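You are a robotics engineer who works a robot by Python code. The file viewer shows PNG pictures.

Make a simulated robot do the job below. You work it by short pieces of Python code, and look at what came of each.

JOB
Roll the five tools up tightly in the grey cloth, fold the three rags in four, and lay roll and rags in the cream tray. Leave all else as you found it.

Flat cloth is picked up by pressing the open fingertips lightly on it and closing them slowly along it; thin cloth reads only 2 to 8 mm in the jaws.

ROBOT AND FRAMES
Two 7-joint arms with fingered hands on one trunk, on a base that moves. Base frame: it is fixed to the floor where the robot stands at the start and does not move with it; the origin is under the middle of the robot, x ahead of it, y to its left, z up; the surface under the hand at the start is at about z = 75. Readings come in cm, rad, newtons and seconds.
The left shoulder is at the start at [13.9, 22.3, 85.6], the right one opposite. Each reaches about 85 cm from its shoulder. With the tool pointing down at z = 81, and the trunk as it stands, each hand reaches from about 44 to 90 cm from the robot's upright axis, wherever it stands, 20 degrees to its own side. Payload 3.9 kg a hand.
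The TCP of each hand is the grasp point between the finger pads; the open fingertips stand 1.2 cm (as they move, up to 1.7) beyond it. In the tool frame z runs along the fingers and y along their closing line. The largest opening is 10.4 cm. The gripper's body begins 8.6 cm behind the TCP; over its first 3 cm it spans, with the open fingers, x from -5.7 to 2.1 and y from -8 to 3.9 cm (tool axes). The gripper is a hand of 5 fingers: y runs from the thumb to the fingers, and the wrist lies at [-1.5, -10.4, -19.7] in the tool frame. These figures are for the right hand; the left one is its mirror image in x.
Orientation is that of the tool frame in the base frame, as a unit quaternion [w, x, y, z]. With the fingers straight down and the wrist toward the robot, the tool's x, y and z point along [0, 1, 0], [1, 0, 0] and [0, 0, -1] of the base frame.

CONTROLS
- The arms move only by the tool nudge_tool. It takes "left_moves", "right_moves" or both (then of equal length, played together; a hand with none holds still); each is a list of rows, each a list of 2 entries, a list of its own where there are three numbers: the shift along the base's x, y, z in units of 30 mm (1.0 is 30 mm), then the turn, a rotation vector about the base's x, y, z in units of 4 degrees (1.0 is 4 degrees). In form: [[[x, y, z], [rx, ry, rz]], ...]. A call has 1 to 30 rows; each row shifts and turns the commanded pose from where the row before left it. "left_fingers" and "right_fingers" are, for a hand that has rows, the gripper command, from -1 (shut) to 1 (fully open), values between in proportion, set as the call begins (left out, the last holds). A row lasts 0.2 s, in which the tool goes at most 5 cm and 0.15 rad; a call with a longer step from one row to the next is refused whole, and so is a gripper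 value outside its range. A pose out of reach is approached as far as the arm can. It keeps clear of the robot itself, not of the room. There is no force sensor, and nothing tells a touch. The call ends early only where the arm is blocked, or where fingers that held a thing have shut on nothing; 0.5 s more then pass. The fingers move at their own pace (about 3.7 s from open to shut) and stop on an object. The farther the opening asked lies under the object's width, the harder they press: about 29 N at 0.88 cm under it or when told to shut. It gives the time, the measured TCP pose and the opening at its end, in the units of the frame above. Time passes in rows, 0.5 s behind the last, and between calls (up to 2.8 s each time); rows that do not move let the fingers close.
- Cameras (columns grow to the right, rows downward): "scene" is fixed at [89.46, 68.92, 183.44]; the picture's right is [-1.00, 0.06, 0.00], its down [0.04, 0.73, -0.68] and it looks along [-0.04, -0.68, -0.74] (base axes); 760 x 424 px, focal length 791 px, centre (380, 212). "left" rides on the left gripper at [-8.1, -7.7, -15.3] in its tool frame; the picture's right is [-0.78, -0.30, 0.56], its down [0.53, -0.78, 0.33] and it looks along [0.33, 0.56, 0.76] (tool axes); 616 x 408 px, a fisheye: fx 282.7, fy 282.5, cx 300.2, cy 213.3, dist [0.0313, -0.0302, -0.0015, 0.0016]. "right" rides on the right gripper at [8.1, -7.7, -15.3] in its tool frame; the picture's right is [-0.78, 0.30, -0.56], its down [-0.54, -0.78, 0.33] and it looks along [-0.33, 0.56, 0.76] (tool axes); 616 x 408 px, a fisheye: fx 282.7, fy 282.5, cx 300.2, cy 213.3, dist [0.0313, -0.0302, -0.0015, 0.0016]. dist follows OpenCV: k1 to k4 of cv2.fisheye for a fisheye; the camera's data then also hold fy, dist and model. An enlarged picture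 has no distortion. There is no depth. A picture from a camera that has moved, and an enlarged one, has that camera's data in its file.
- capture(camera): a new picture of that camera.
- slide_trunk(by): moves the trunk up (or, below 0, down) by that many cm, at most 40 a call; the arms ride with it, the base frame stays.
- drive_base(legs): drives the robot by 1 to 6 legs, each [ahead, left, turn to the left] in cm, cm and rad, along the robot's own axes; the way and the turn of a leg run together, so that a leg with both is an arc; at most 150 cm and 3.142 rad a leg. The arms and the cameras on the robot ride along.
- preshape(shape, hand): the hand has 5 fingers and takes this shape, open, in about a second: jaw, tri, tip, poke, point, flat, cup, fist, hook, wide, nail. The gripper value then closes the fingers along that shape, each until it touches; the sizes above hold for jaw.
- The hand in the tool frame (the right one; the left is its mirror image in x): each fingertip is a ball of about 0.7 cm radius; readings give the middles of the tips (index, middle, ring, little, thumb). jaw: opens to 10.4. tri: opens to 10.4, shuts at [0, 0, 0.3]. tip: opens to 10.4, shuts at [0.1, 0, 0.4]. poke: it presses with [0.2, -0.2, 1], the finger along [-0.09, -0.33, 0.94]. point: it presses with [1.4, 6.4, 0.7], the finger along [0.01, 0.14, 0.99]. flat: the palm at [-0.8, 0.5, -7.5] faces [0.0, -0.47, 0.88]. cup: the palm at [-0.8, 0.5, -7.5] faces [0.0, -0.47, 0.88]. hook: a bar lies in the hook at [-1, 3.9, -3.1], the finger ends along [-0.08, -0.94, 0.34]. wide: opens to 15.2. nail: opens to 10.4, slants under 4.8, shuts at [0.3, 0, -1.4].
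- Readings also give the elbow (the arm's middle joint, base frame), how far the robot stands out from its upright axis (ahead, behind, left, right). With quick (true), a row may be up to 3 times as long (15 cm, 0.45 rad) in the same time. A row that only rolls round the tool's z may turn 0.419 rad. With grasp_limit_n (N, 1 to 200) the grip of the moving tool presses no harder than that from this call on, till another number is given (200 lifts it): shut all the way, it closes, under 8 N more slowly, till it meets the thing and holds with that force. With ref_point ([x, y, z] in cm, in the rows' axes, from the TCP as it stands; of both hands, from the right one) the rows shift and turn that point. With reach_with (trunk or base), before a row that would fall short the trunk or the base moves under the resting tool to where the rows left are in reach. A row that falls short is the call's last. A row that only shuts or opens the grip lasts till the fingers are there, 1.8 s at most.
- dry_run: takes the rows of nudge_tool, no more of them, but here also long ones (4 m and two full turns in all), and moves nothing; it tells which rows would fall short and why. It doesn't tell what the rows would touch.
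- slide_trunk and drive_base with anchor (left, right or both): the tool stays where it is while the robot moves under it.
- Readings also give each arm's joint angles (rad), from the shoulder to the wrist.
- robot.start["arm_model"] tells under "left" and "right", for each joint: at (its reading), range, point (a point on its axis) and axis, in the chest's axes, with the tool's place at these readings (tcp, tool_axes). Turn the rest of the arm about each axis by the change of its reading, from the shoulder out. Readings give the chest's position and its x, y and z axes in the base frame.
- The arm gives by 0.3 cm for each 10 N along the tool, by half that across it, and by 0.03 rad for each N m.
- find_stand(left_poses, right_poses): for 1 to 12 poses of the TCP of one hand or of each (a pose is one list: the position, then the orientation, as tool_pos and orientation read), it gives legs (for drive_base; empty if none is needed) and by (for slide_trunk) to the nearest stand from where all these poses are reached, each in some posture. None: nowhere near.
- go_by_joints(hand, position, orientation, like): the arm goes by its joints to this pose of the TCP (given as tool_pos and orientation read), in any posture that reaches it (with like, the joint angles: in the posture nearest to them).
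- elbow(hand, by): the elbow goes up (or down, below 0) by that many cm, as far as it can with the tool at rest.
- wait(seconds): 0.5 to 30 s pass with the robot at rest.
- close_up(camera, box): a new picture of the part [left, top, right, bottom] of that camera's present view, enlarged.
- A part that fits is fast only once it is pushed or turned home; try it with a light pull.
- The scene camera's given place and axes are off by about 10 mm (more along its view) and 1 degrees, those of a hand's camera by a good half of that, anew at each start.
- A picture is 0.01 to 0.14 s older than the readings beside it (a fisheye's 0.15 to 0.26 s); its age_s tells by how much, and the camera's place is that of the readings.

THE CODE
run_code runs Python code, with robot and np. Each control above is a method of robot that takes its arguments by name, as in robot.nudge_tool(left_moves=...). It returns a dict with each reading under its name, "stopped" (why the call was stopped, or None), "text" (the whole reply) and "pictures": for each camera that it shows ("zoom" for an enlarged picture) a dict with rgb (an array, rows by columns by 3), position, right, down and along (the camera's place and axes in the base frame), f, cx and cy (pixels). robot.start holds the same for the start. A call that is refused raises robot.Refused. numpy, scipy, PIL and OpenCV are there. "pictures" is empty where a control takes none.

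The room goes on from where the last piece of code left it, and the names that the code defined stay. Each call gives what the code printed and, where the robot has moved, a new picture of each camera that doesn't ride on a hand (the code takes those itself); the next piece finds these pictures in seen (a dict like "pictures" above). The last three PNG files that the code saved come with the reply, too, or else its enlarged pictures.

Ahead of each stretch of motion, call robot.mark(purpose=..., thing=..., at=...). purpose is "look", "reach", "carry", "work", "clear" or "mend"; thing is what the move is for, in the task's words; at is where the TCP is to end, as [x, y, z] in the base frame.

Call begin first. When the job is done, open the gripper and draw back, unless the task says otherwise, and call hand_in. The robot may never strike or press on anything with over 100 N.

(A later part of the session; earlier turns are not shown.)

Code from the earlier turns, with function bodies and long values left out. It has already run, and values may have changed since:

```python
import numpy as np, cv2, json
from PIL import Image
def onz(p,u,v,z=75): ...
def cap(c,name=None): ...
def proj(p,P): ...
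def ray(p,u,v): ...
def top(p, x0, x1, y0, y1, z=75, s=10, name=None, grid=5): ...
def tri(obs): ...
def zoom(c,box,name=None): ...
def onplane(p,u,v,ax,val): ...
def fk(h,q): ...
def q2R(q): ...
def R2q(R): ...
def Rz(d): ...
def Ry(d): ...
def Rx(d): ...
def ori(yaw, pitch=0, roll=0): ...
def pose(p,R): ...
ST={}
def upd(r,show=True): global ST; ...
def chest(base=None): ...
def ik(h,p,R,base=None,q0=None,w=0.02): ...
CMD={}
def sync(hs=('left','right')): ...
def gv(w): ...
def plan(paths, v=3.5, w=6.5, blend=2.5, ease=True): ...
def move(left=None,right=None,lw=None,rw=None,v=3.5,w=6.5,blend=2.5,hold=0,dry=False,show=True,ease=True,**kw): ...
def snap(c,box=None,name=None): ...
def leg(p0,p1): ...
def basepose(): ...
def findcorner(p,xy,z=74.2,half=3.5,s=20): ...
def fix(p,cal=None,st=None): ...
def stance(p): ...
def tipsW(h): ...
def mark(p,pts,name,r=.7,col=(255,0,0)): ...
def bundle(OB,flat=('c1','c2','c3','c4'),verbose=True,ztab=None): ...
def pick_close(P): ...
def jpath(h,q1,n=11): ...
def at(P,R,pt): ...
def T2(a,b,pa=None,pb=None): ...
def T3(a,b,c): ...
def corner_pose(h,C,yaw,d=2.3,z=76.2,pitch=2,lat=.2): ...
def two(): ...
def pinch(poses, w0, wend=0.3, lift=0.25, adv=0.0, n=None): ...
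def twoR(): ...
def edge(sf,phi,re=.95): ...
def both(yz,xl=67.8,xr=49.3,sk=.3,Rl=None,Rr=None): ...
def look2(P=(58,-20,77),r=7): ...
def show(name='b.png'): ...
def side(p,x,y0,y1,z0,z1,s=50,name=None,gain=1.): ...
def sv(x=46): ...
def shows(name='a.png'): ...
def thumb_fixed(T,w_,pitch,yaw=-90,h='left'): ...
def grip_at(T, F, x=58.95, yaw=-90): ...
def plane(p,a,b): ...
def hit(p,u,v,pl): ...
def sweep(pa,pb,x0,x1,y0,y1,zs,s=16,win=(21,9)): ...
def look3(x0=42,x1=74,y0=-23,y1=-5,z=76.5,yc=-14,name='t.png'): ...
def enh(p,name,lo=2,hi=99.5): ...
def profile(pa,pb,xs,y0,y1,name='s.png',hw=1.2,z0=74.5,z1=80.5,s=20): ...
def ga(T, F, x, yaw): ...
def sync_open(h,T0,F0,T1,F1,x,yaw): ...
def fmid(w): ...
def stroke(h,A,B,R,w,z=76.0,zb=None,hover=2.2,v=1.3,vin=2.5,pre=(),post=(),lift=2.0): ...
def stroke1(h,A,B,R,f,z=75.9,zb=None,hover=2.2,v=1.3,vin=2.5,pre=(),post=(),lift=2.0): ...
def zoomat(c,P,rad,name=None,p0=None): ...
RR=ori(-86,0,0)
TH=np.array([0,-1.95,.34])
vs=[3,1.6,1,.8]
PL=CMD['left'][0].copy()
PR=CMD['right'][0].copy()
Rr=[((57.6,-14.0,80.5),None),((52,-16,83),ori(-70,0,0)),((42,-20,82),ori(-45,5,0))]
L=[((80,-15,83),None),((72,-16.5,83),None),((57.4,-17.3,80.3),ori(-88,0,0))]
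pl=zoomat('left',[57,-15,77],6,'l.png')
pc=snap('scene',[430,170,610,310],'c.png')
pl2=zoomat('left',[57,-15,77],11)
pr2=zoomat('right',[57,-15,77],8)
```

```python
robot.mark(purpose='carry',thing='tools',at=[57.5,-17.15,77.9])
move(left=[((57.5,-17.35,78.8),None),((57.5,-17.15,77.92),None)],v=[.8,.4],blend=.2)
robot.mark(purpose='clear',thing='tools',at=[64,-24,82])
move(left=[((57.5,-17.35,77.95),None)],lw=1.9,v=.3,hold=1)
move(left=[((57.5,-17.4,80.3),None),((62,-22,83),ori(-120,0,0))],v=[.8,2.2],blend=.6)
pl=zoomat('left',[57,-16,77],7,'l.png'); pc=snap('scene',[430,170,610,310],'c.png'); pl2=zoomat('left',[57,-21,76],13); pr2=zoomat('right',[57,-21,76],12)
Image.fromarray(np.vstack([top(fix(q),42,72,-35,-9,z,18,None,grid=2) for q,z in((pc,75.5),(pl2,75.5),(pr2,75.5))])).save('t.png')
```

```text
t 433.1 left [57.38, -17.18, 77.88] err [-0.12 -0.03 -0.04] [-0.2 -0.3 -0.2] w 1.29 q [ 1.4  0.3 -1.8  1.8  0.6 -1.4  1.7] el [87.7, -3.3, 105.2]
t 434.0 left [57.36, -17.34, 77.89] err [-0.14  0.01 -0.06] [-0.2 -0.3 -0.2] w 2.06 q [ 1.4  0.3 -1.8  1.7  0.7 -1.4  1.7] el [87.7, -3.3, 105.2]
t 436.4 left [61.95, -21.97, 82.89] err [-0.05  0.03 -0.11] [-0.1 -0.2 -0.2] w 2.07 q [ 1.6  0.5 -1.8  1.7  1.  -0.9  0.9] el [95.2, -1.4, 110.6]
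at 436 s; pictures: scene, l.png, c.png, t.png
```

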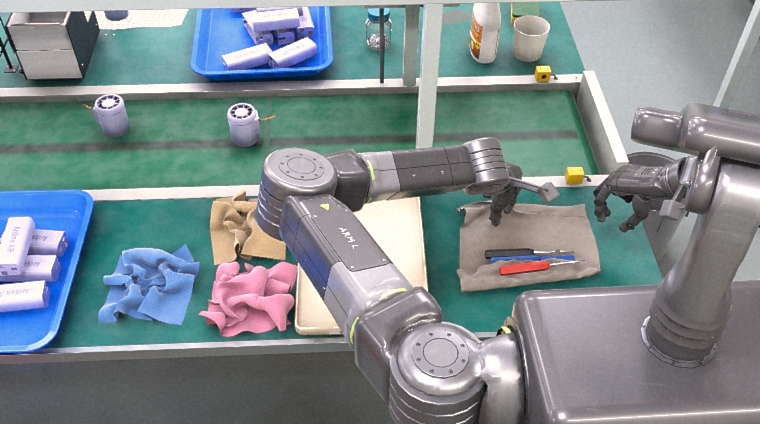

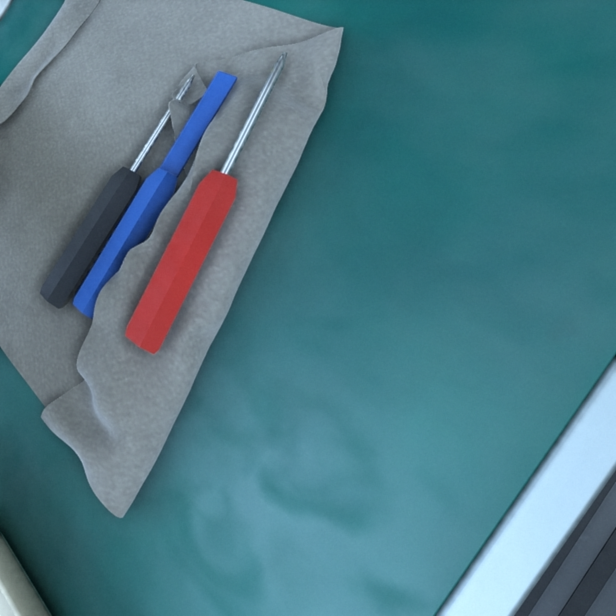

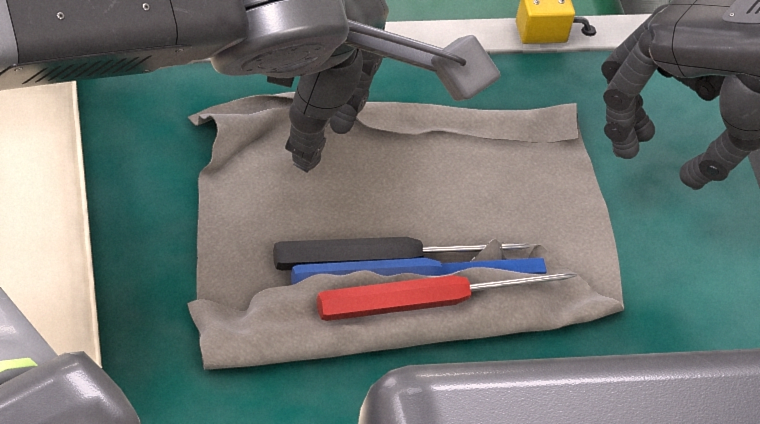

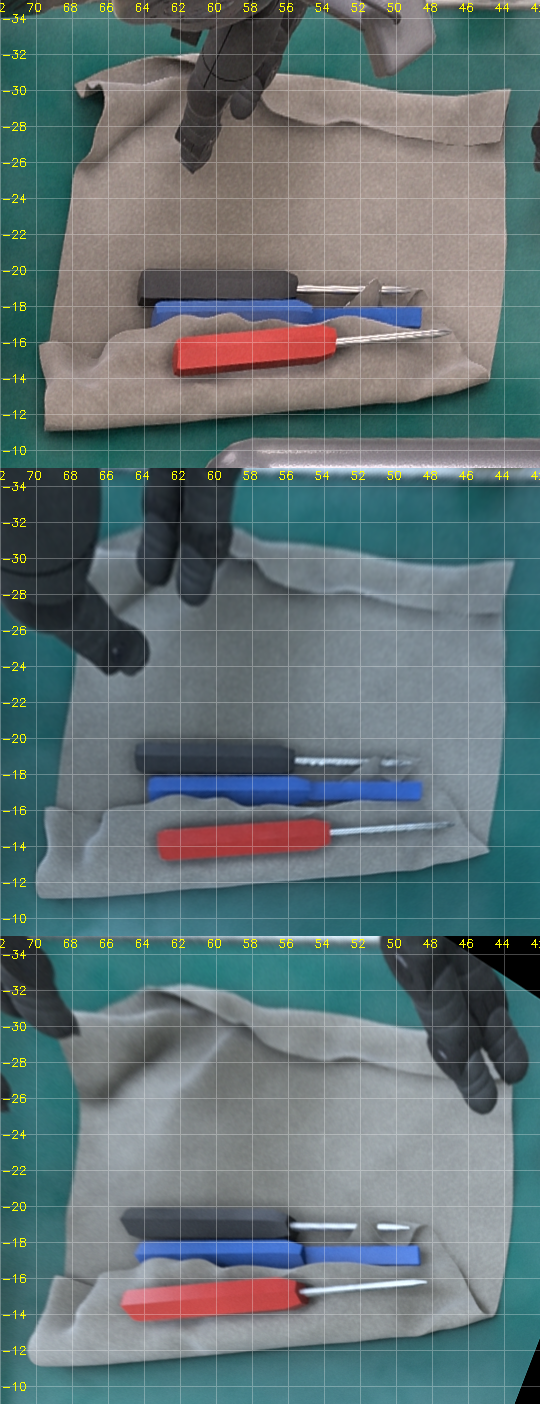

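```python
robot.mark(purpose='work',thing='grey cloth',at=[50.3,-31.2,76.6])
Rr_=ori(-82,-10,0)
path,vs=stroke('right',(50.3,-28.1),(50.0,-32.7),Rr_,2.2,z=75.9,zb=75.87,lift=3.5,v=1.0,post=[((49.5,-30.5,81.5),ori(-20,0,0))])
L=[((63,-23.5,83),ori(-126,0,0)),((64,-25,83),ori(-134,0,0)),((64.6,-26.5,82.5),ori(-142,0,0)),((65,-28,82),ori(-150,1,0)),((65,-29.8,81.2),ori(-160,2,0))]
move(left=L,right=path,v=vs,blend=.4,dry=True)
move(left=L,right=path,v=vs,blend=.4,lw=4.4)
pl=zoomat('left',[60,-29,76],7,'l.png'); pc=snap('scene',[430,170,610,310],'c.png'); pl2=zoomat('left',[57,-28,76],12); pr2=zoomat('right',[57,-28,76],12)
Image.fromarray(np.vstack([top(fix(q),42,72,-36,-22,z,24,None,grid=2) for q,z in((pc,75.5),(pl2,75.5),(pr2,75.5))])).save('t.png')
```

```text
dry 26 every row is in reach
left fingertips at the last pose, as now bent (base frame): [[63.0, -29.5, 80.7], [63.7, -31.2, 80.7], [66.6, -31.8, 86.5], [67.1, -32.9, 87.2], [66.6, -29.2, 80.7]]
right fingertips at the last pose, as now bent (base frame): [[51.6, -30.3, 81.1], [51.0, -31.9, 81.1], [48.0, -32.6, 87.0], [47.4, -33.6, 87.7], [47.6, -29.8, 81.2]]
t 442.9 left [64.97, -29.78, 81.04] err [-0.03  0.02 -0.16] [ 0.  -0.  -0.2] w 4.38 q [ 1.4  0.4 -1.6  1.1  1.9 -0.9 -0.8] el [92.2, -2.1, 106.0]
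t 442.9 right [49.49, -30.53, 81.6] err [-0.01 -0.03  0.1 ] [ 0.2 -0.1  0.2] w 2.25 q [ 1.5  0.4 -1.6  1.   2.  -0.9 -0.8] el [24.5, -2.1, 106.6]
at 443 s; pictures: scene, l.png, c.png, t.png
```

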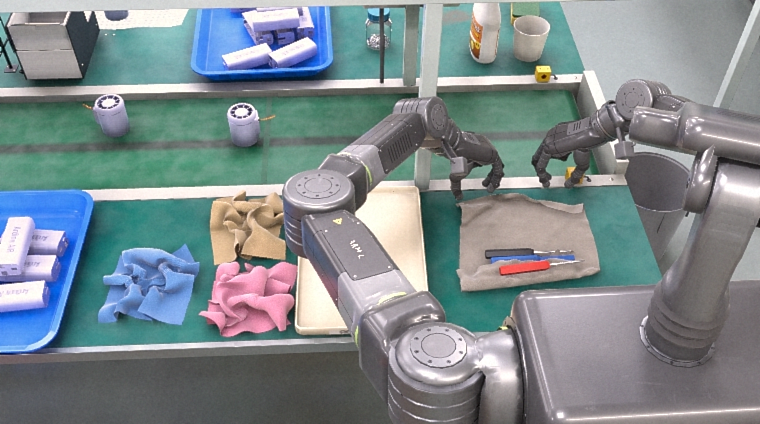

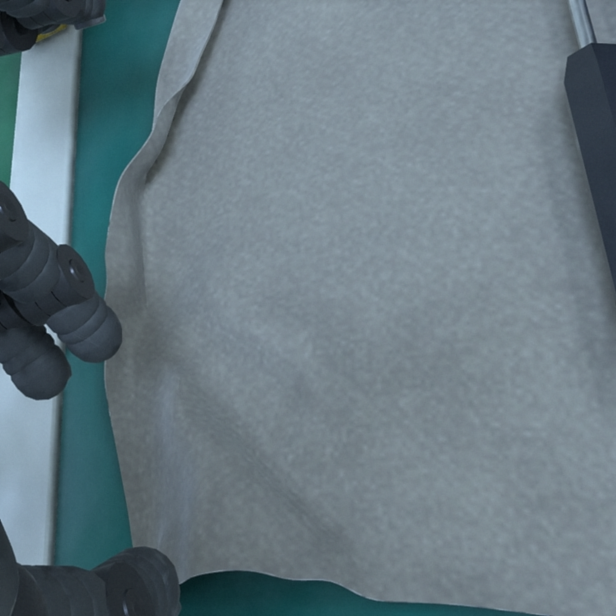

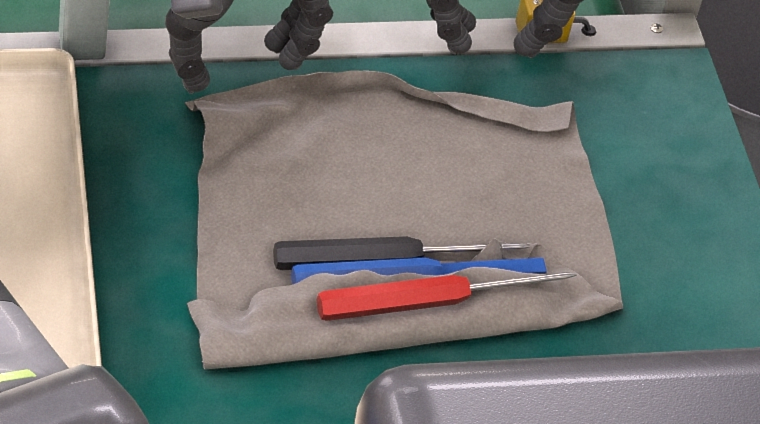

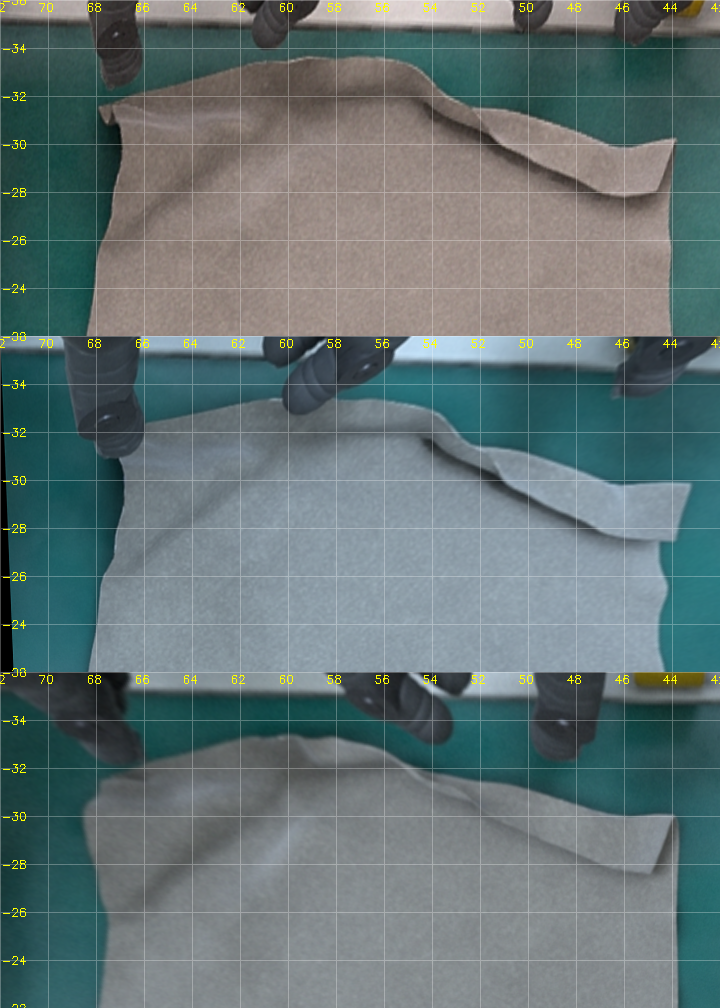

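```python
pl2=zoomat('left',[57,-29.5,76],10); pr2=zoomat('right',[58,-29.5,76],10)
profile(pl2,pr2,[48.5,50.5,52.5,58,63.5,65.5],-35,-24,'s.png',hw=.7,z1=78.5)
a=zoomat('left',[50,-30,76],4,'a.png'); b=zoomat('right',[65,-30,76],4,'b.png')
```

```text
at 443 s; pictures: s.png, a.png, b.png
```

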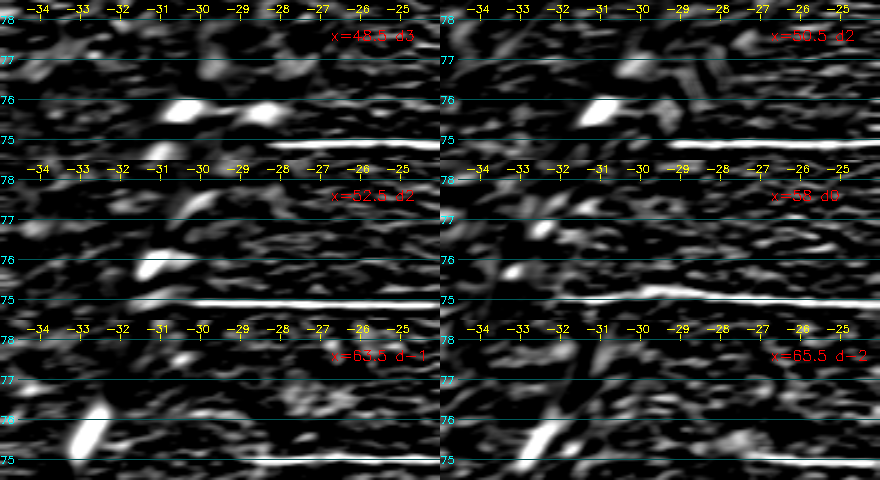

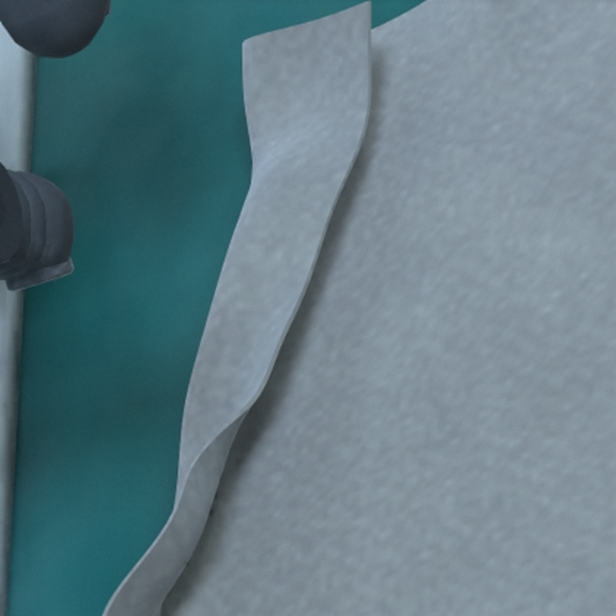

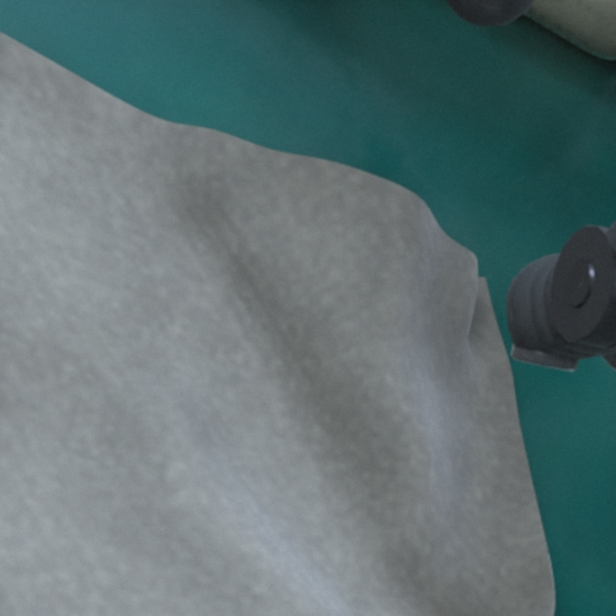

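```python
robot.mark(purpose='reach',thing='grey cloth',at=[64.5,-31.0,76.1])
RLg=ori(-152,1,0); RRg=ori(-85,1,0)
L=[((64.5,-31.0,78.6),RLg),((64.5,-31.0,76.13),RLg)]; Rr=[((51.3,-30.6,78.6),RRg),((51.3,-30.6,76.2),RRg)]
move(left=L,right=Rr,v=[2,1],blend=.4,dry=True)
move(left=L,right=Rr,v=[2,1],blend=.4,rw=3.1)
print(tipsW('left').round(2),tipsW('right').round(2))
pinch({'left':0,'right':0},4.4,wend=.2,lift=.25)
robot.mark(purpose='work',thing='grey cloth',at=[64.7,-30.3,79.5])
move(left=[((64.7,-30.3,79.5),None)],right=[((51.1,-29.8,79.5),None)],v=1.0)
pl=zoomat('left',[60,-28,77],8,'l.png'); pc=snap('scene',[430,170,610,310],'c.png'); pr=zoomat('right',[55,-28,77],8,'r.png')
```

```text
dry 14 every row is in reach
left fingertips at the last pose, as now bent (base frame): [[61.4, -31.6, 75.7], [62.2, -33.2, 75.7], [66.3, -32.8, 81.5], [66.9, -33.8, 82.2], [67.0, -29.6, 75.6]]
right fingertips at the last pose, as now bent (base frame): [[52.4, -32.4, 75.9], [50.6, -32.4, 75.9], [48.7, -30.0, 81.7], [47.5, -29.9, 82.4], [51.1, -28.6, 75.9]]
t 446.1 left [64.39, -31.07, 76.23] err [-0.11 -0.07  0.1 ] [-0.1  0.1 -0. ] w 4.41 q [ 1.4  0.4 -1.6  1.   1.8 -0.7 -0.7] el [90.1, -2.2, 103.8]
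t 446.1 right [51.28, -30.57, 76.29] err [-0.02  0.03  0.09] [ 0.2 -0.2  0.3] w 2.89 q [ 1.6  0.3 -2.   1.3  0.9 -0.8  1.3] el [26.7, -3.1, 108.4]
[[ 61.41 -31.67  75.92]
 [ 62.2  -33.2   75.84]
 [ 66.33 -33.01  81.67]
 [ 66.98 -33.91  82.42]
 [ 67.   -29.68  75.86]] [[ 52.39 -32.69  75.98]
 [ 50.76 -32.86  75.95]
 [ 48.7  -30.09  81.81]
 [ 47.41 -29.89  82.49]
 [ 51.07 -28.29  76.02]]
left [64.37, -31.1, 76.31] 0.0 [[-0.98, 0.05, 0.37], [1.26, -0.16, 0.32], [2.57, -0.41, -6.56], [3.73, -0.46, -7.15], [0.11, -0.74, 0.44]] None
right [51.29, -30.56, 76.48] 0.0 [[0.91, 0.09, 0.39], [-0.65, 0.43, 0.5], [-2.45, -0.53, -6.55], [-3.69, -0.61, -6.99], [-0.01, -0.79, 0.52]] None
t 452.0 left [64.65, -30.34, 79.32] err [-0.05 -0.04 -0.18] [-0.   0.1 -0. ] w 0.0 q [ 1.5  0.4 -1.6  1.1  1.8 -0.8 -0.6] el [91.9, -2.2, 106.0]
t 452.0 right [51.11, -29.77, 79.55] err [0.01 0.03 0.05] [ 0.2 -0.2  0.3] w 0.0 q [ 1.6  0.4 -1.9  1.4  0.9 -0.9  1.3] el [25.5, -2.9, 110.6]
at 453 s; pictures: scene, l.png, c.png, r.png
```

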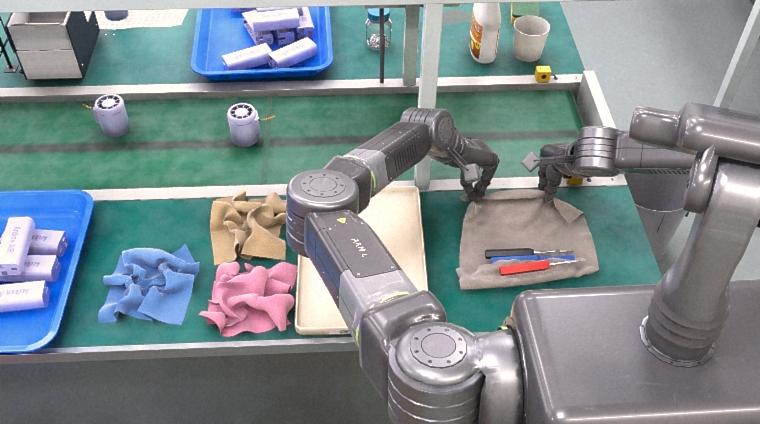

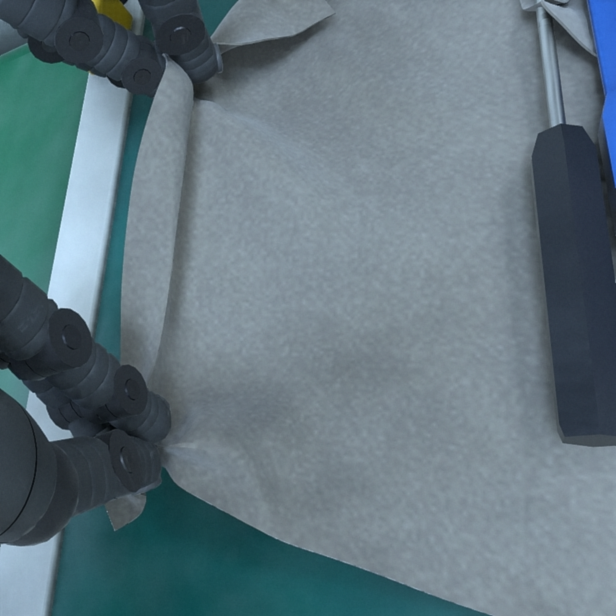

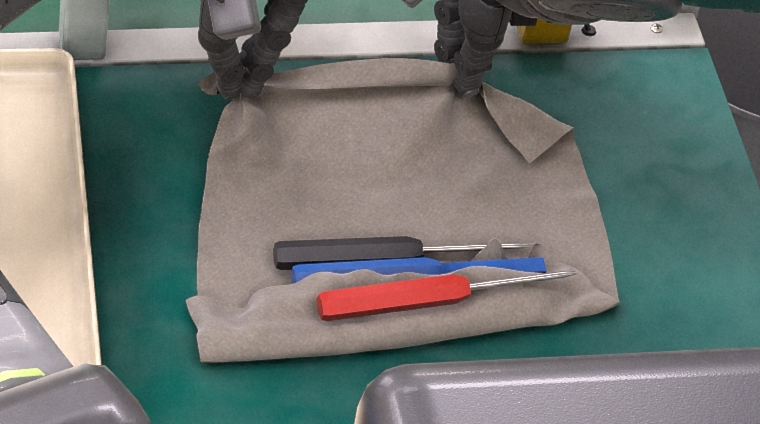

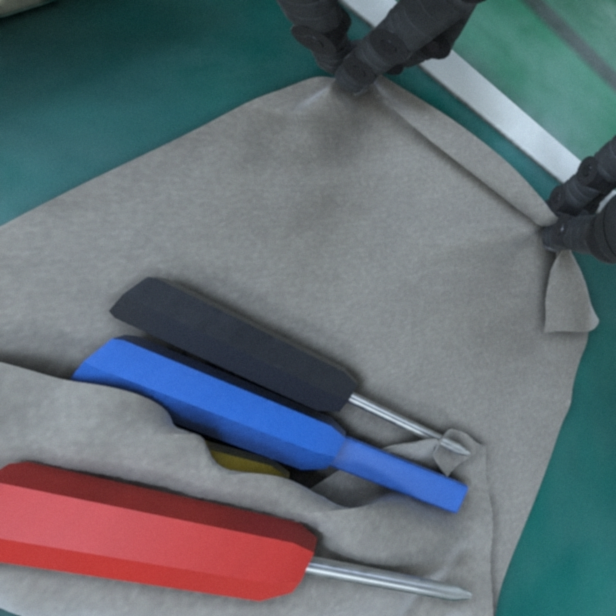

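```python
def arc(x,r,a,B=(-17.7,75.15),dz=.35): return np.array([x,B[0]-r*np.cos(np.radians(a)),B[1]+r*np.sin(np.radians(a))+dz])
robot.mark(purpose='work',thing='grey cloth',at=arc(64.9,13.9,60).tolist())
angs=[32,46,60]
L=[(arc(64.9,13.8,a,dz=.5),ori(-152+k*3,1,0)) for k,a in enumerate(angs,1)]; Rr=[(arc(51,13.3,a),ori(-85+k*4,1,0)) for k,a in enumerate(angs,1)]
move(left=L,right=Rr,v=1.3,blend=1)
pl=zoomat('left',[58,-19,78],8,'l.png'); pc=snap('scene',[430,150,610,310],'c.png'); pr=zoomat('right',[58,-19,78],8,'r.png')
```

```text
t 455.0 left [64.87, -24.63, 87.39] err [-0.03 -0.03 -0.21] [-0.1  0.1 -0.1] w 0.0 q [ 1.7  0.6 -1.8  1.6  1.6 -0.7  0. ] el [97.4, -0.2, 112.9]
t 455.0 right [51.05, -24.4, 87.03] err [ 0.05 -0.05  0.01] [-0.1 -0.3  0.3] w 0.0 q [ 1.8  0.5 -1.9  1.7  1.  -0.9  1.2] el [20.61, -0.7, 115.4]
at 455 s; pictures: scene, l.png, c.png, r.png
```

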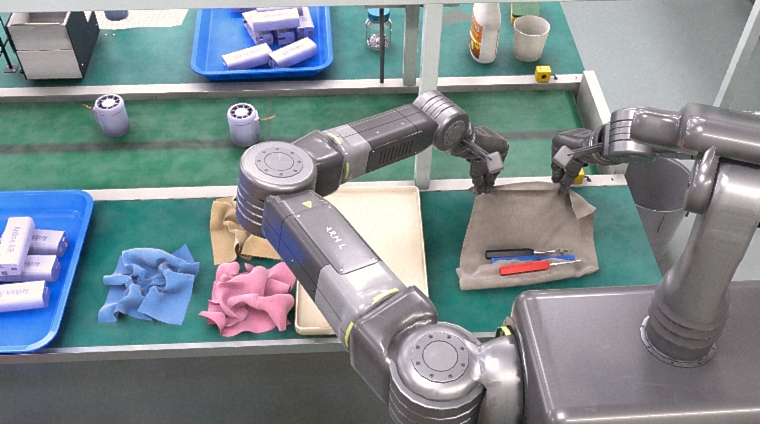

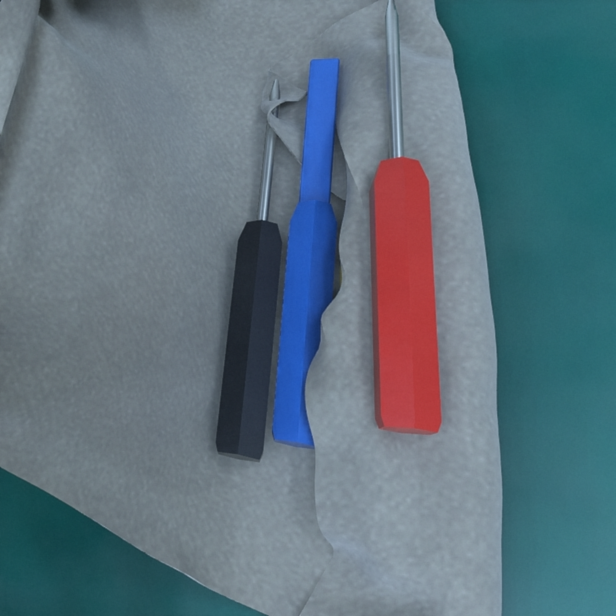

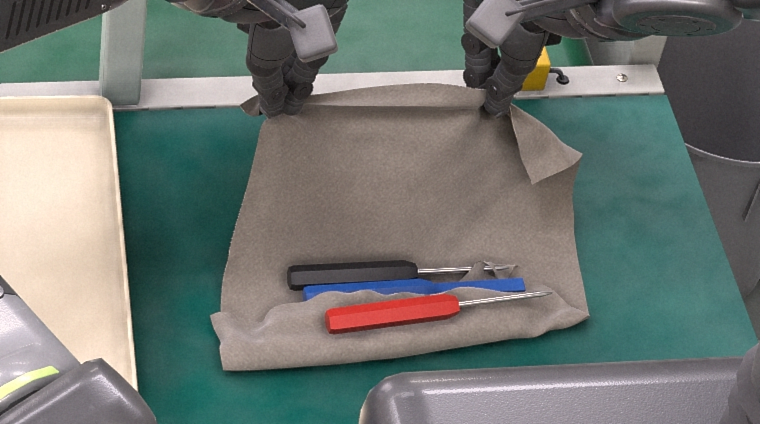

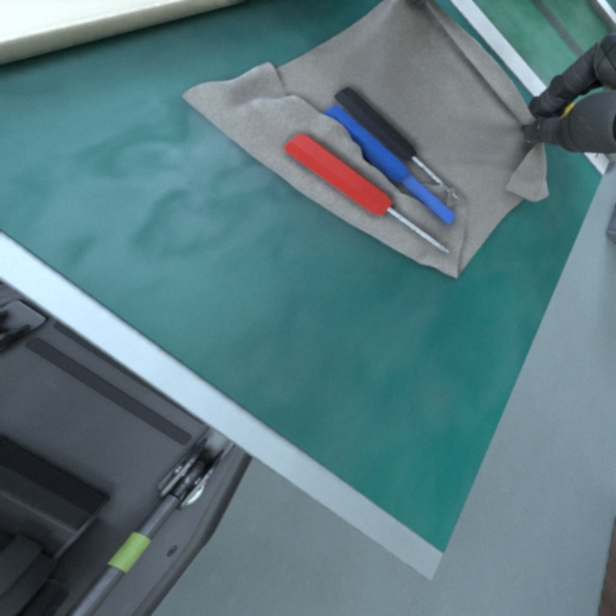

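```python
pr=zoomat('right',[58,-17.5,77],5.5,'r.png'); pl=zoomat('left',[58,-17.5,77],5.5,'l.png')
profile(pl,pr,[53,57,60,62.5],-23,-10,'s.png',hw=.9,z1=82)
```

```text
at 455 s; pictures: r.png, l.png, s.png
```

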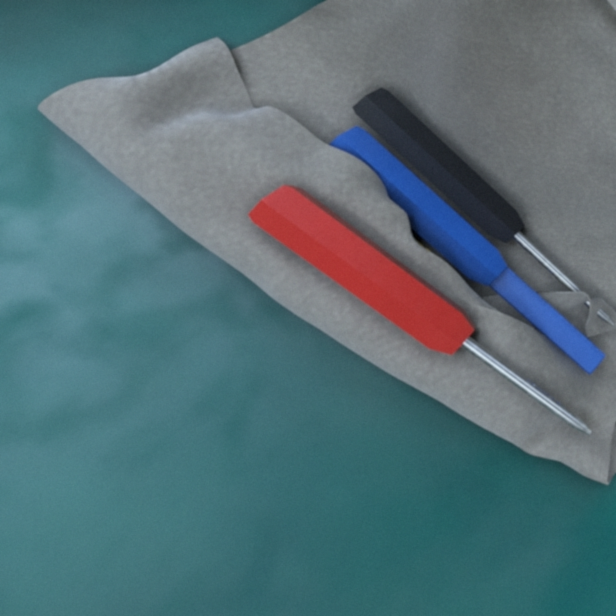

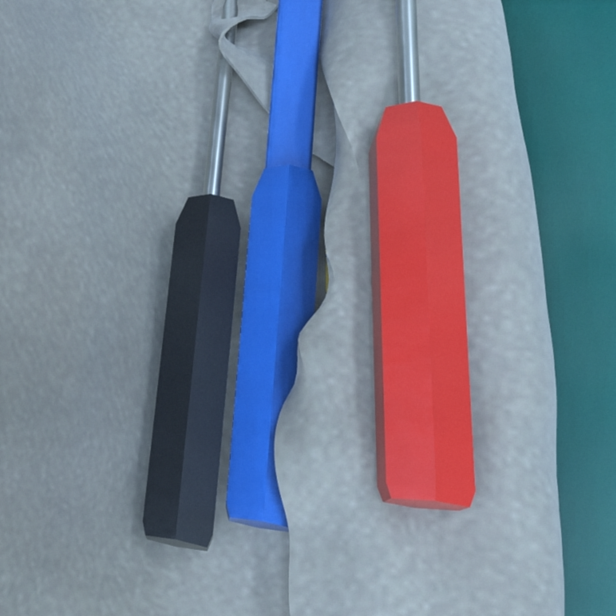

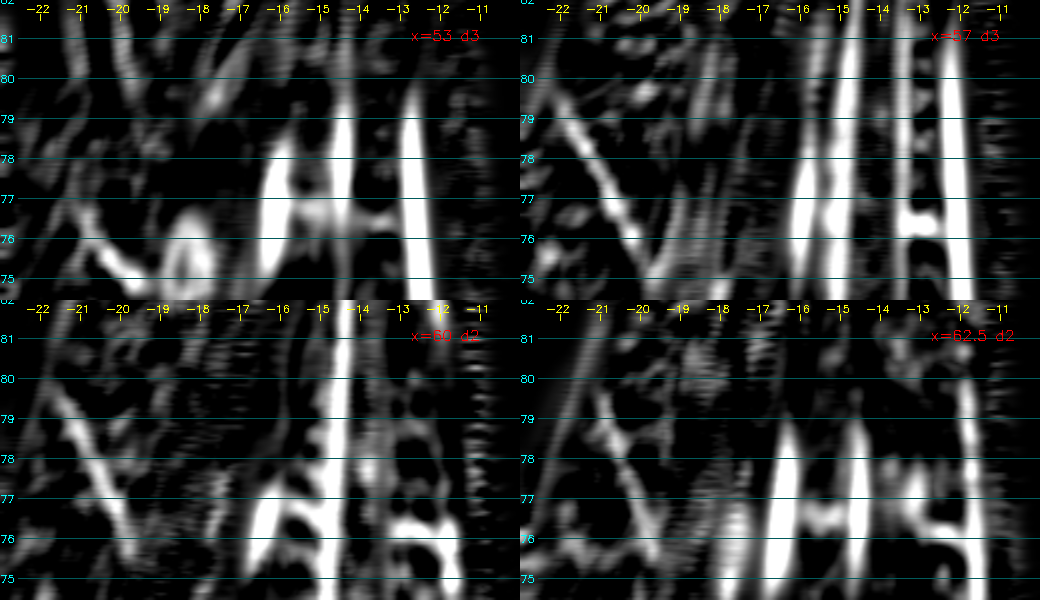

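```python
robot.mark(purpose='work',thing='grey cloth',at=arc(64.9,14.7,58,dz=.5).tolist())
move(left=[(arc(64.9,14.7,58,dz=.5),None)],right=[(arc(51,14.6,58),None)],v=.35)
pr=zoomat('right',[58,-17.5,77],5.5,'r.png'); pl=zoomat('left',[58,-17.5,77],5.5,'l.png')
profile(pl,pr,[53,57,60,62.5],-23,-10,'s.png',hw=.9,z1=82)
```

```text
t 456.3 left [64.82, -25.52, 87.98] err [-0.08 -0.03 -0.14] [-0.1  0.1 -0.2] w 0.0 q [ 1.7  0.6 -1.8  1.5  1.6 -0.7 -0. ] el [97.0, -0.5, 112.9]
t 456.3 right [51.03, -25.39, 87.93] err [0.03 0.05 0.05] [-0.  -0.2  0.3] w 0.0 q [ 1.8  0.5 -1.9  1.7  1.  -0.9  1.1] el [20.9, -0.8, 115.8]
at 457 s; pictures: scene, r.png, l.png, s.png
```

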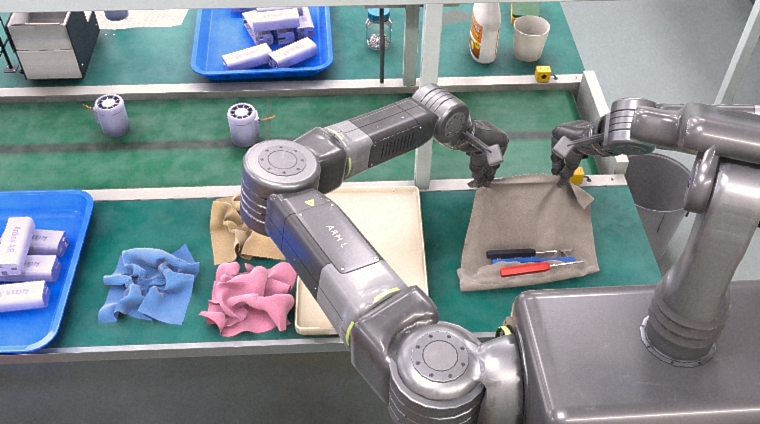

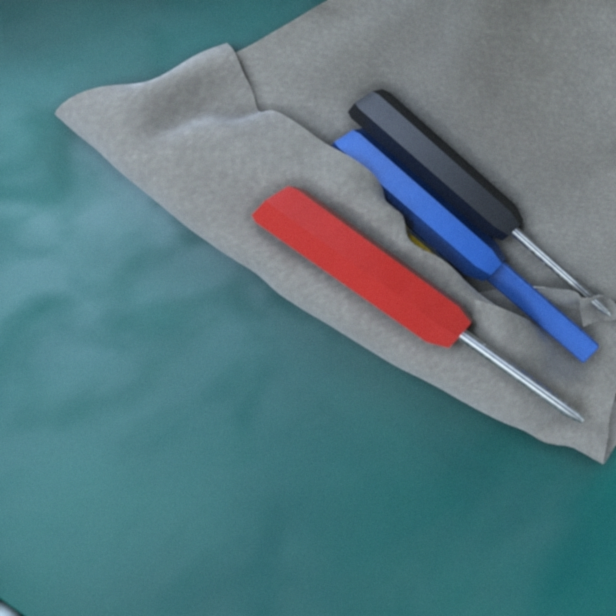

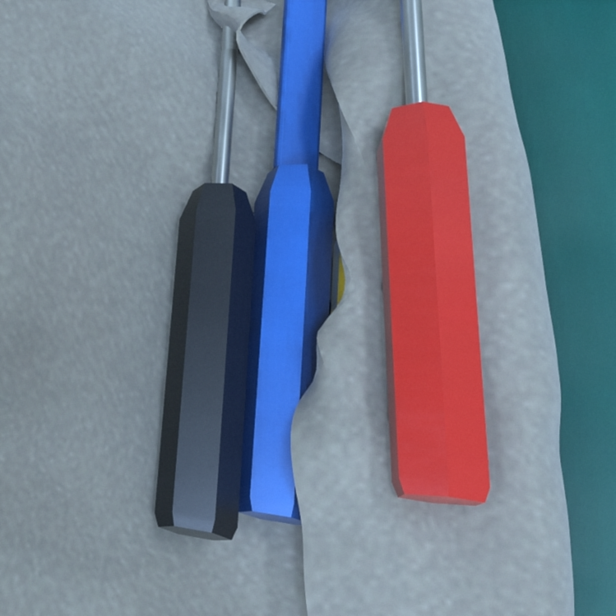

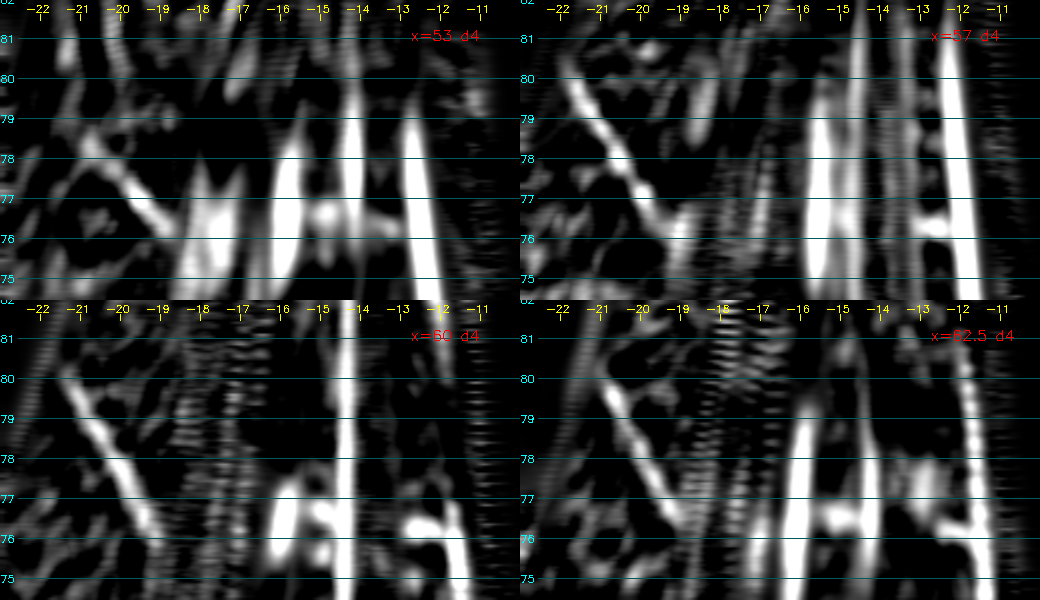

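```python
B2=(-17.3,75.15)
robot.mark(purpose='work',thing='grey cloth',at=arc(64.9,15.1,76,B2,dz=.5).tolist())
move(left=[(arc(64.9,15.1,66,B2,dz=.5),None),(arc(64.9,15.15,76,B2,dz=.5),ori(-140,1,0))],right=[(arc(51,15.05,66,B2),None),(arc(51,15.1,76,B2),ori(-68,1,0))],v=.8,blend=1)
pr=zoomat('right',[58,-16.5,77],5.5,'r.png'); pl=zoomat('left',[58,-16.5,77],5.5,'l.png')
profile(pl,pr,[53,57,60,62.5],-22,-9,'s.png',hw=.9,z1=82)
```

```text
t 458.6 left [64.84, -20.91, 90.2] err [-0.06  0.06 -0.15] [-0.1 -0.   0.1] w 0.0 q [ 1.8  0.7 -1.8  1.8  1.4 -0.7  0.3] el [99.3, 1.1, 115.1]
t 458.6 right [51.04, -20.95, 90.21] err [0.04 0.   0.06] [-0.2 -0.4  0. ] w 0.0 q [ 1.9  0.6 -1.9  1.9  1.1 -0.9  1.1] el [18.7, 0.7, 117.4]
at 459 s; pictures: scene, r.png, l.png, s.png
```

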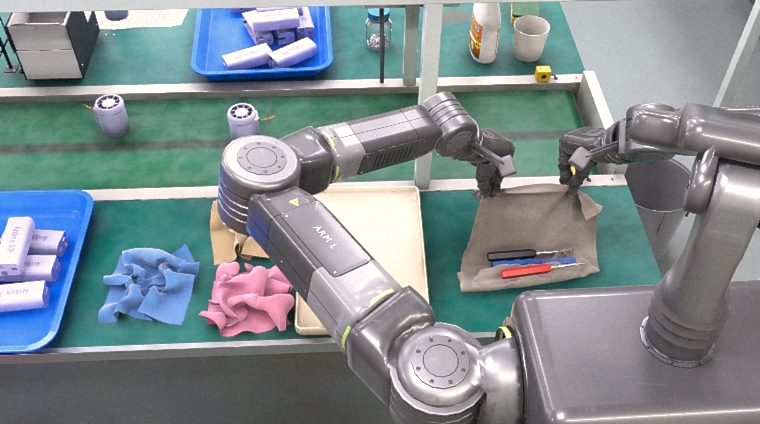

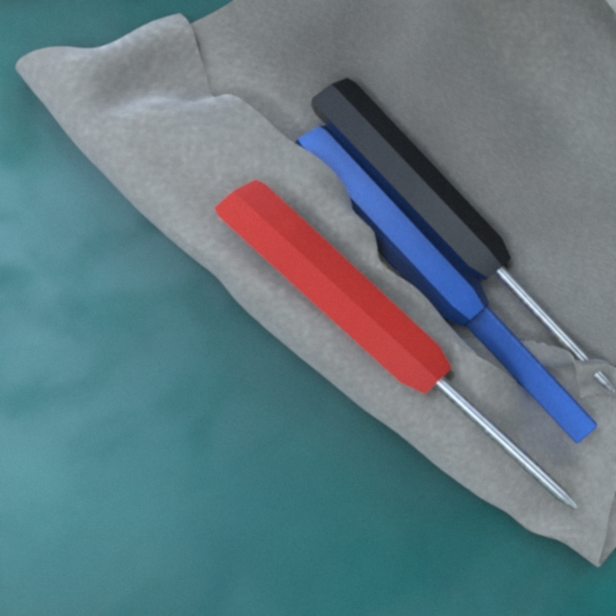

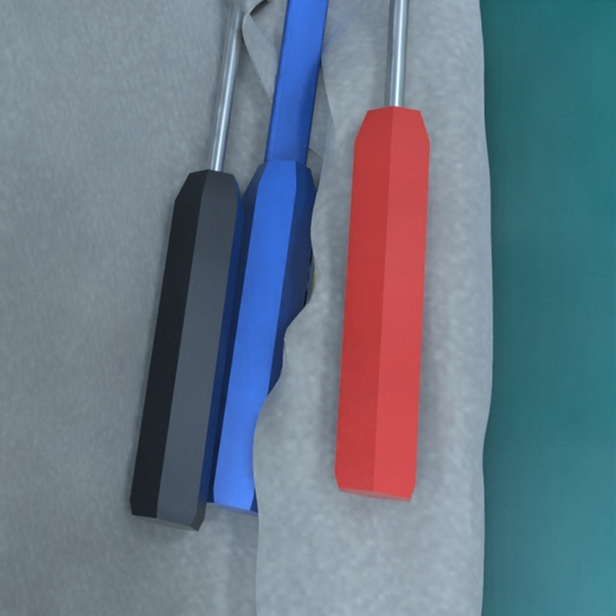

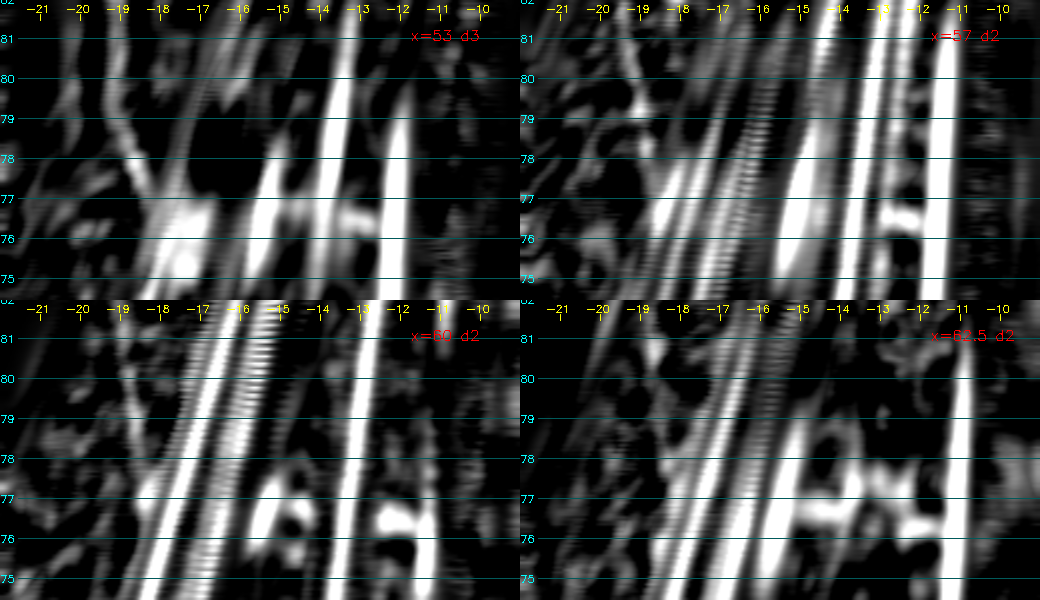

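```python
robot.mark(purpose='work',thing='grey cloth',at=[64.9,-20.4,91.2])
move(left=[((64.9,-20.4,91.2),None)],right=[((51,-20.4,91.1),None)],v=.35)
pr=zoomat('right',[58,-16,77],5.5,'r.png'); pl=zoomat('left',[58,-16,77],5.5,'l.png')
profile(pl,pr,[53,57,60,62.5],-22,-9,'s.png',hw=.9,z1=82)
```

```text
t 460.3 left [64.79, -20.43, 91.03] err [-0.11 -0.03 -0.17] [-0.1 -0.  -0.1] w 0.0 q [ 1.8  0.7 -1.8  1.8  1.4 -0.8  0.3] el [99.5, 1.3, 115.5]
t 460.3 right [51.02, -20.35, 91.18] err [0.02 0.05 0.08] [-0.1 -0.4  0.4] w 0.0 q [ 1.9  0.6 -1.9  1.9  1.1 -0.9  1.1] el [18.4, 1.0, 117.9]
at 460 s; pictures: scene, r.png, l.png, s.png
```

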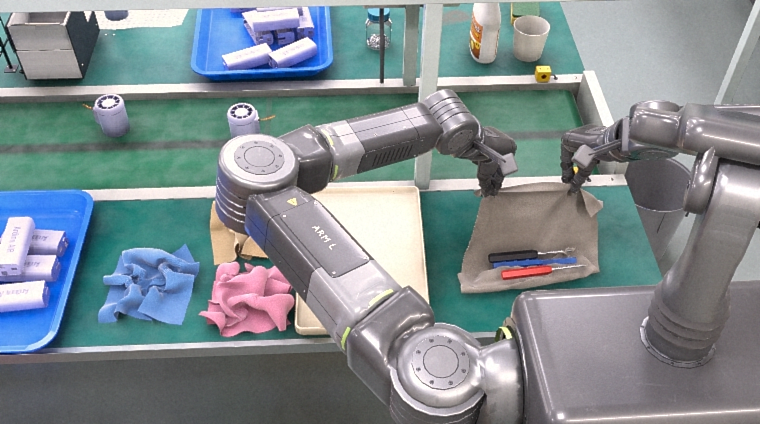

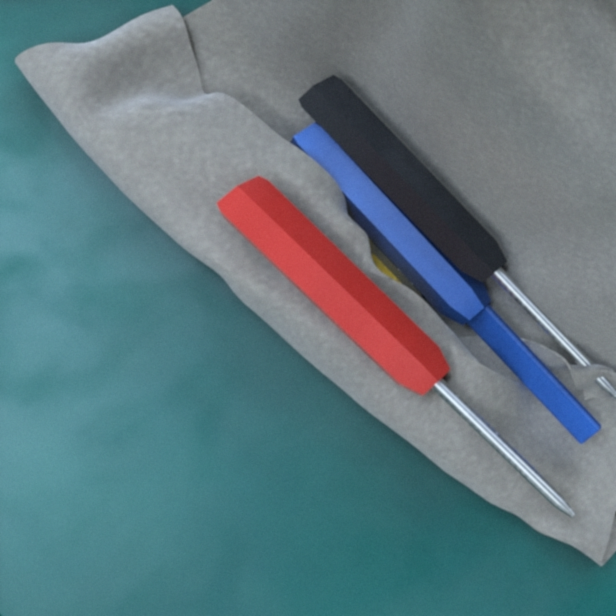

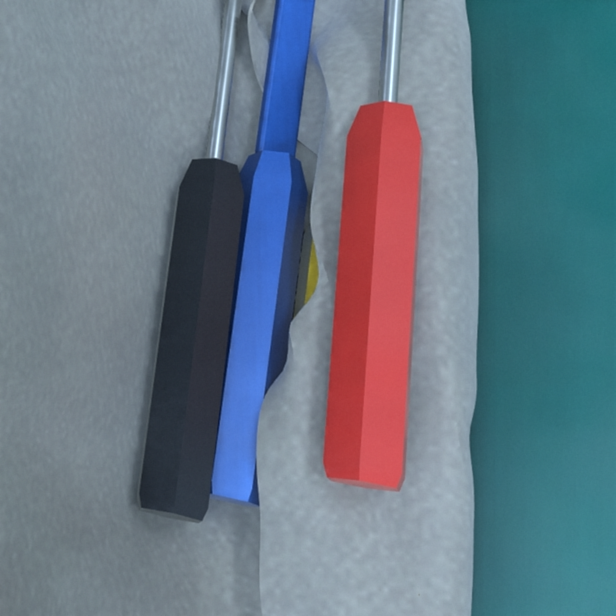

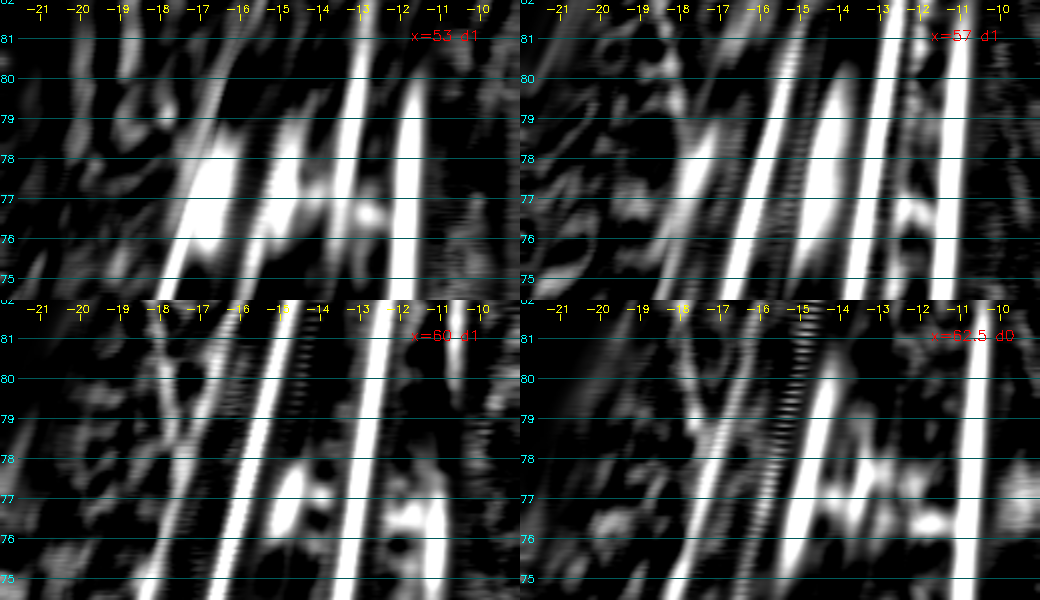

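```python
A,Bq=fix(pl),fix(pr)
for n,a,b in [('black neck',(218,159),(497,270)),('red neck',(390,101),(438,381)),('black butt',(175,512),(318,90)),('red butt',(364,482),(240,190)),('blue neck',(276,152),(480,315)),('blue butt',(238,497),(306,134))]:
    print(n,tri([(A,*a),(Bq,*b)]))
```

```text
black neck (array([ 55.52, -16.93,  77.79]), [0.1, 0.1])
red neck (array([ 53.85, -13.4 ,  77.88]), [0.08, 0.08])
black butt (array([ 64.06, -16.34,  77.68]), [0.03, 0.03])
red butt (array([ 62.44, -12.8 ,  77.36]), [0.06, 0.06])
blue neck (array([ 54.62, -16.03,  76.08]), [0.05, 0.05])
blue butt (array([ 63.29, -15.46,  76.29]), [0.07, 0.07])
at 460 s; pictures: none, as the robot has not moved
```

```python
pts=[(-16.7,91.0),(-13.6,90.7),(-10.4,89.55),(-8.4,88.4)]
L=[((64.9,y+.15,z+.5),ori(-140-3*k,1+2*k,0)) for k,(y,z) in enumerate(pts,1)]
Rr=[((51,y-.1,z+.35),ori(-68+5*k,1,0)) for k,(y,z) in enumerate(pts,1)]
robot.mark(purpose='work',thing='grey cloth',at=list(L[-1][0]))
move(left=L,right=Rr,v=1.0,blend=1,dry=True)
move(left=L,right=Rr,v=1.0,blend=1)
pr=zoomat('right',[58,-14,77],6.5,'r.png'); pl=zoomat('left',[58,-14,77],6.5,'l.png'); pc=snap('scene',[430,170,610,310],'c.png')
```

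```text
dry 14 every row is in reach
left fingertips at the last pose, as now bent (base frame): [[64.3, -7.5, 88.5], [65.0, -9.0, 88.3], [67.3, -9.9, 95.2], [68.0, -10.8, 95.7], [65.4, -7.9, 88.3]]
right fingertips at the last pose, as now bent (base frame): [[51.8, -8.0, 88.4], [50.8, -9.2, 88.2], [48.7, -9.7, 95.3], [47.8, -10.4, 95.8], [50.5, -7.9, 88.3]]
t 463.6 left [64.84, -8.19, 88.79] err [-0.06  0.06 -0.11] [-0.2 -0.   0.1] w 0.0 q [ 1.7  0.9 -1.9  2.2  1.2 -0.6  0.4] el [105.4, 6.5, 113.2]
t 463.6 right [51.04, -8.51, 88.81] err [ 0.04 -0.01  0.06] [-0.1 -0.4 -0.1] w 0.0 q [ 1.9  0.8 -2.   2.3  1.  -0.8  1. ] el [14.0, 4.2, 116.7]
at 464 s; pictures: scene, r.png, l.png, c.png
```

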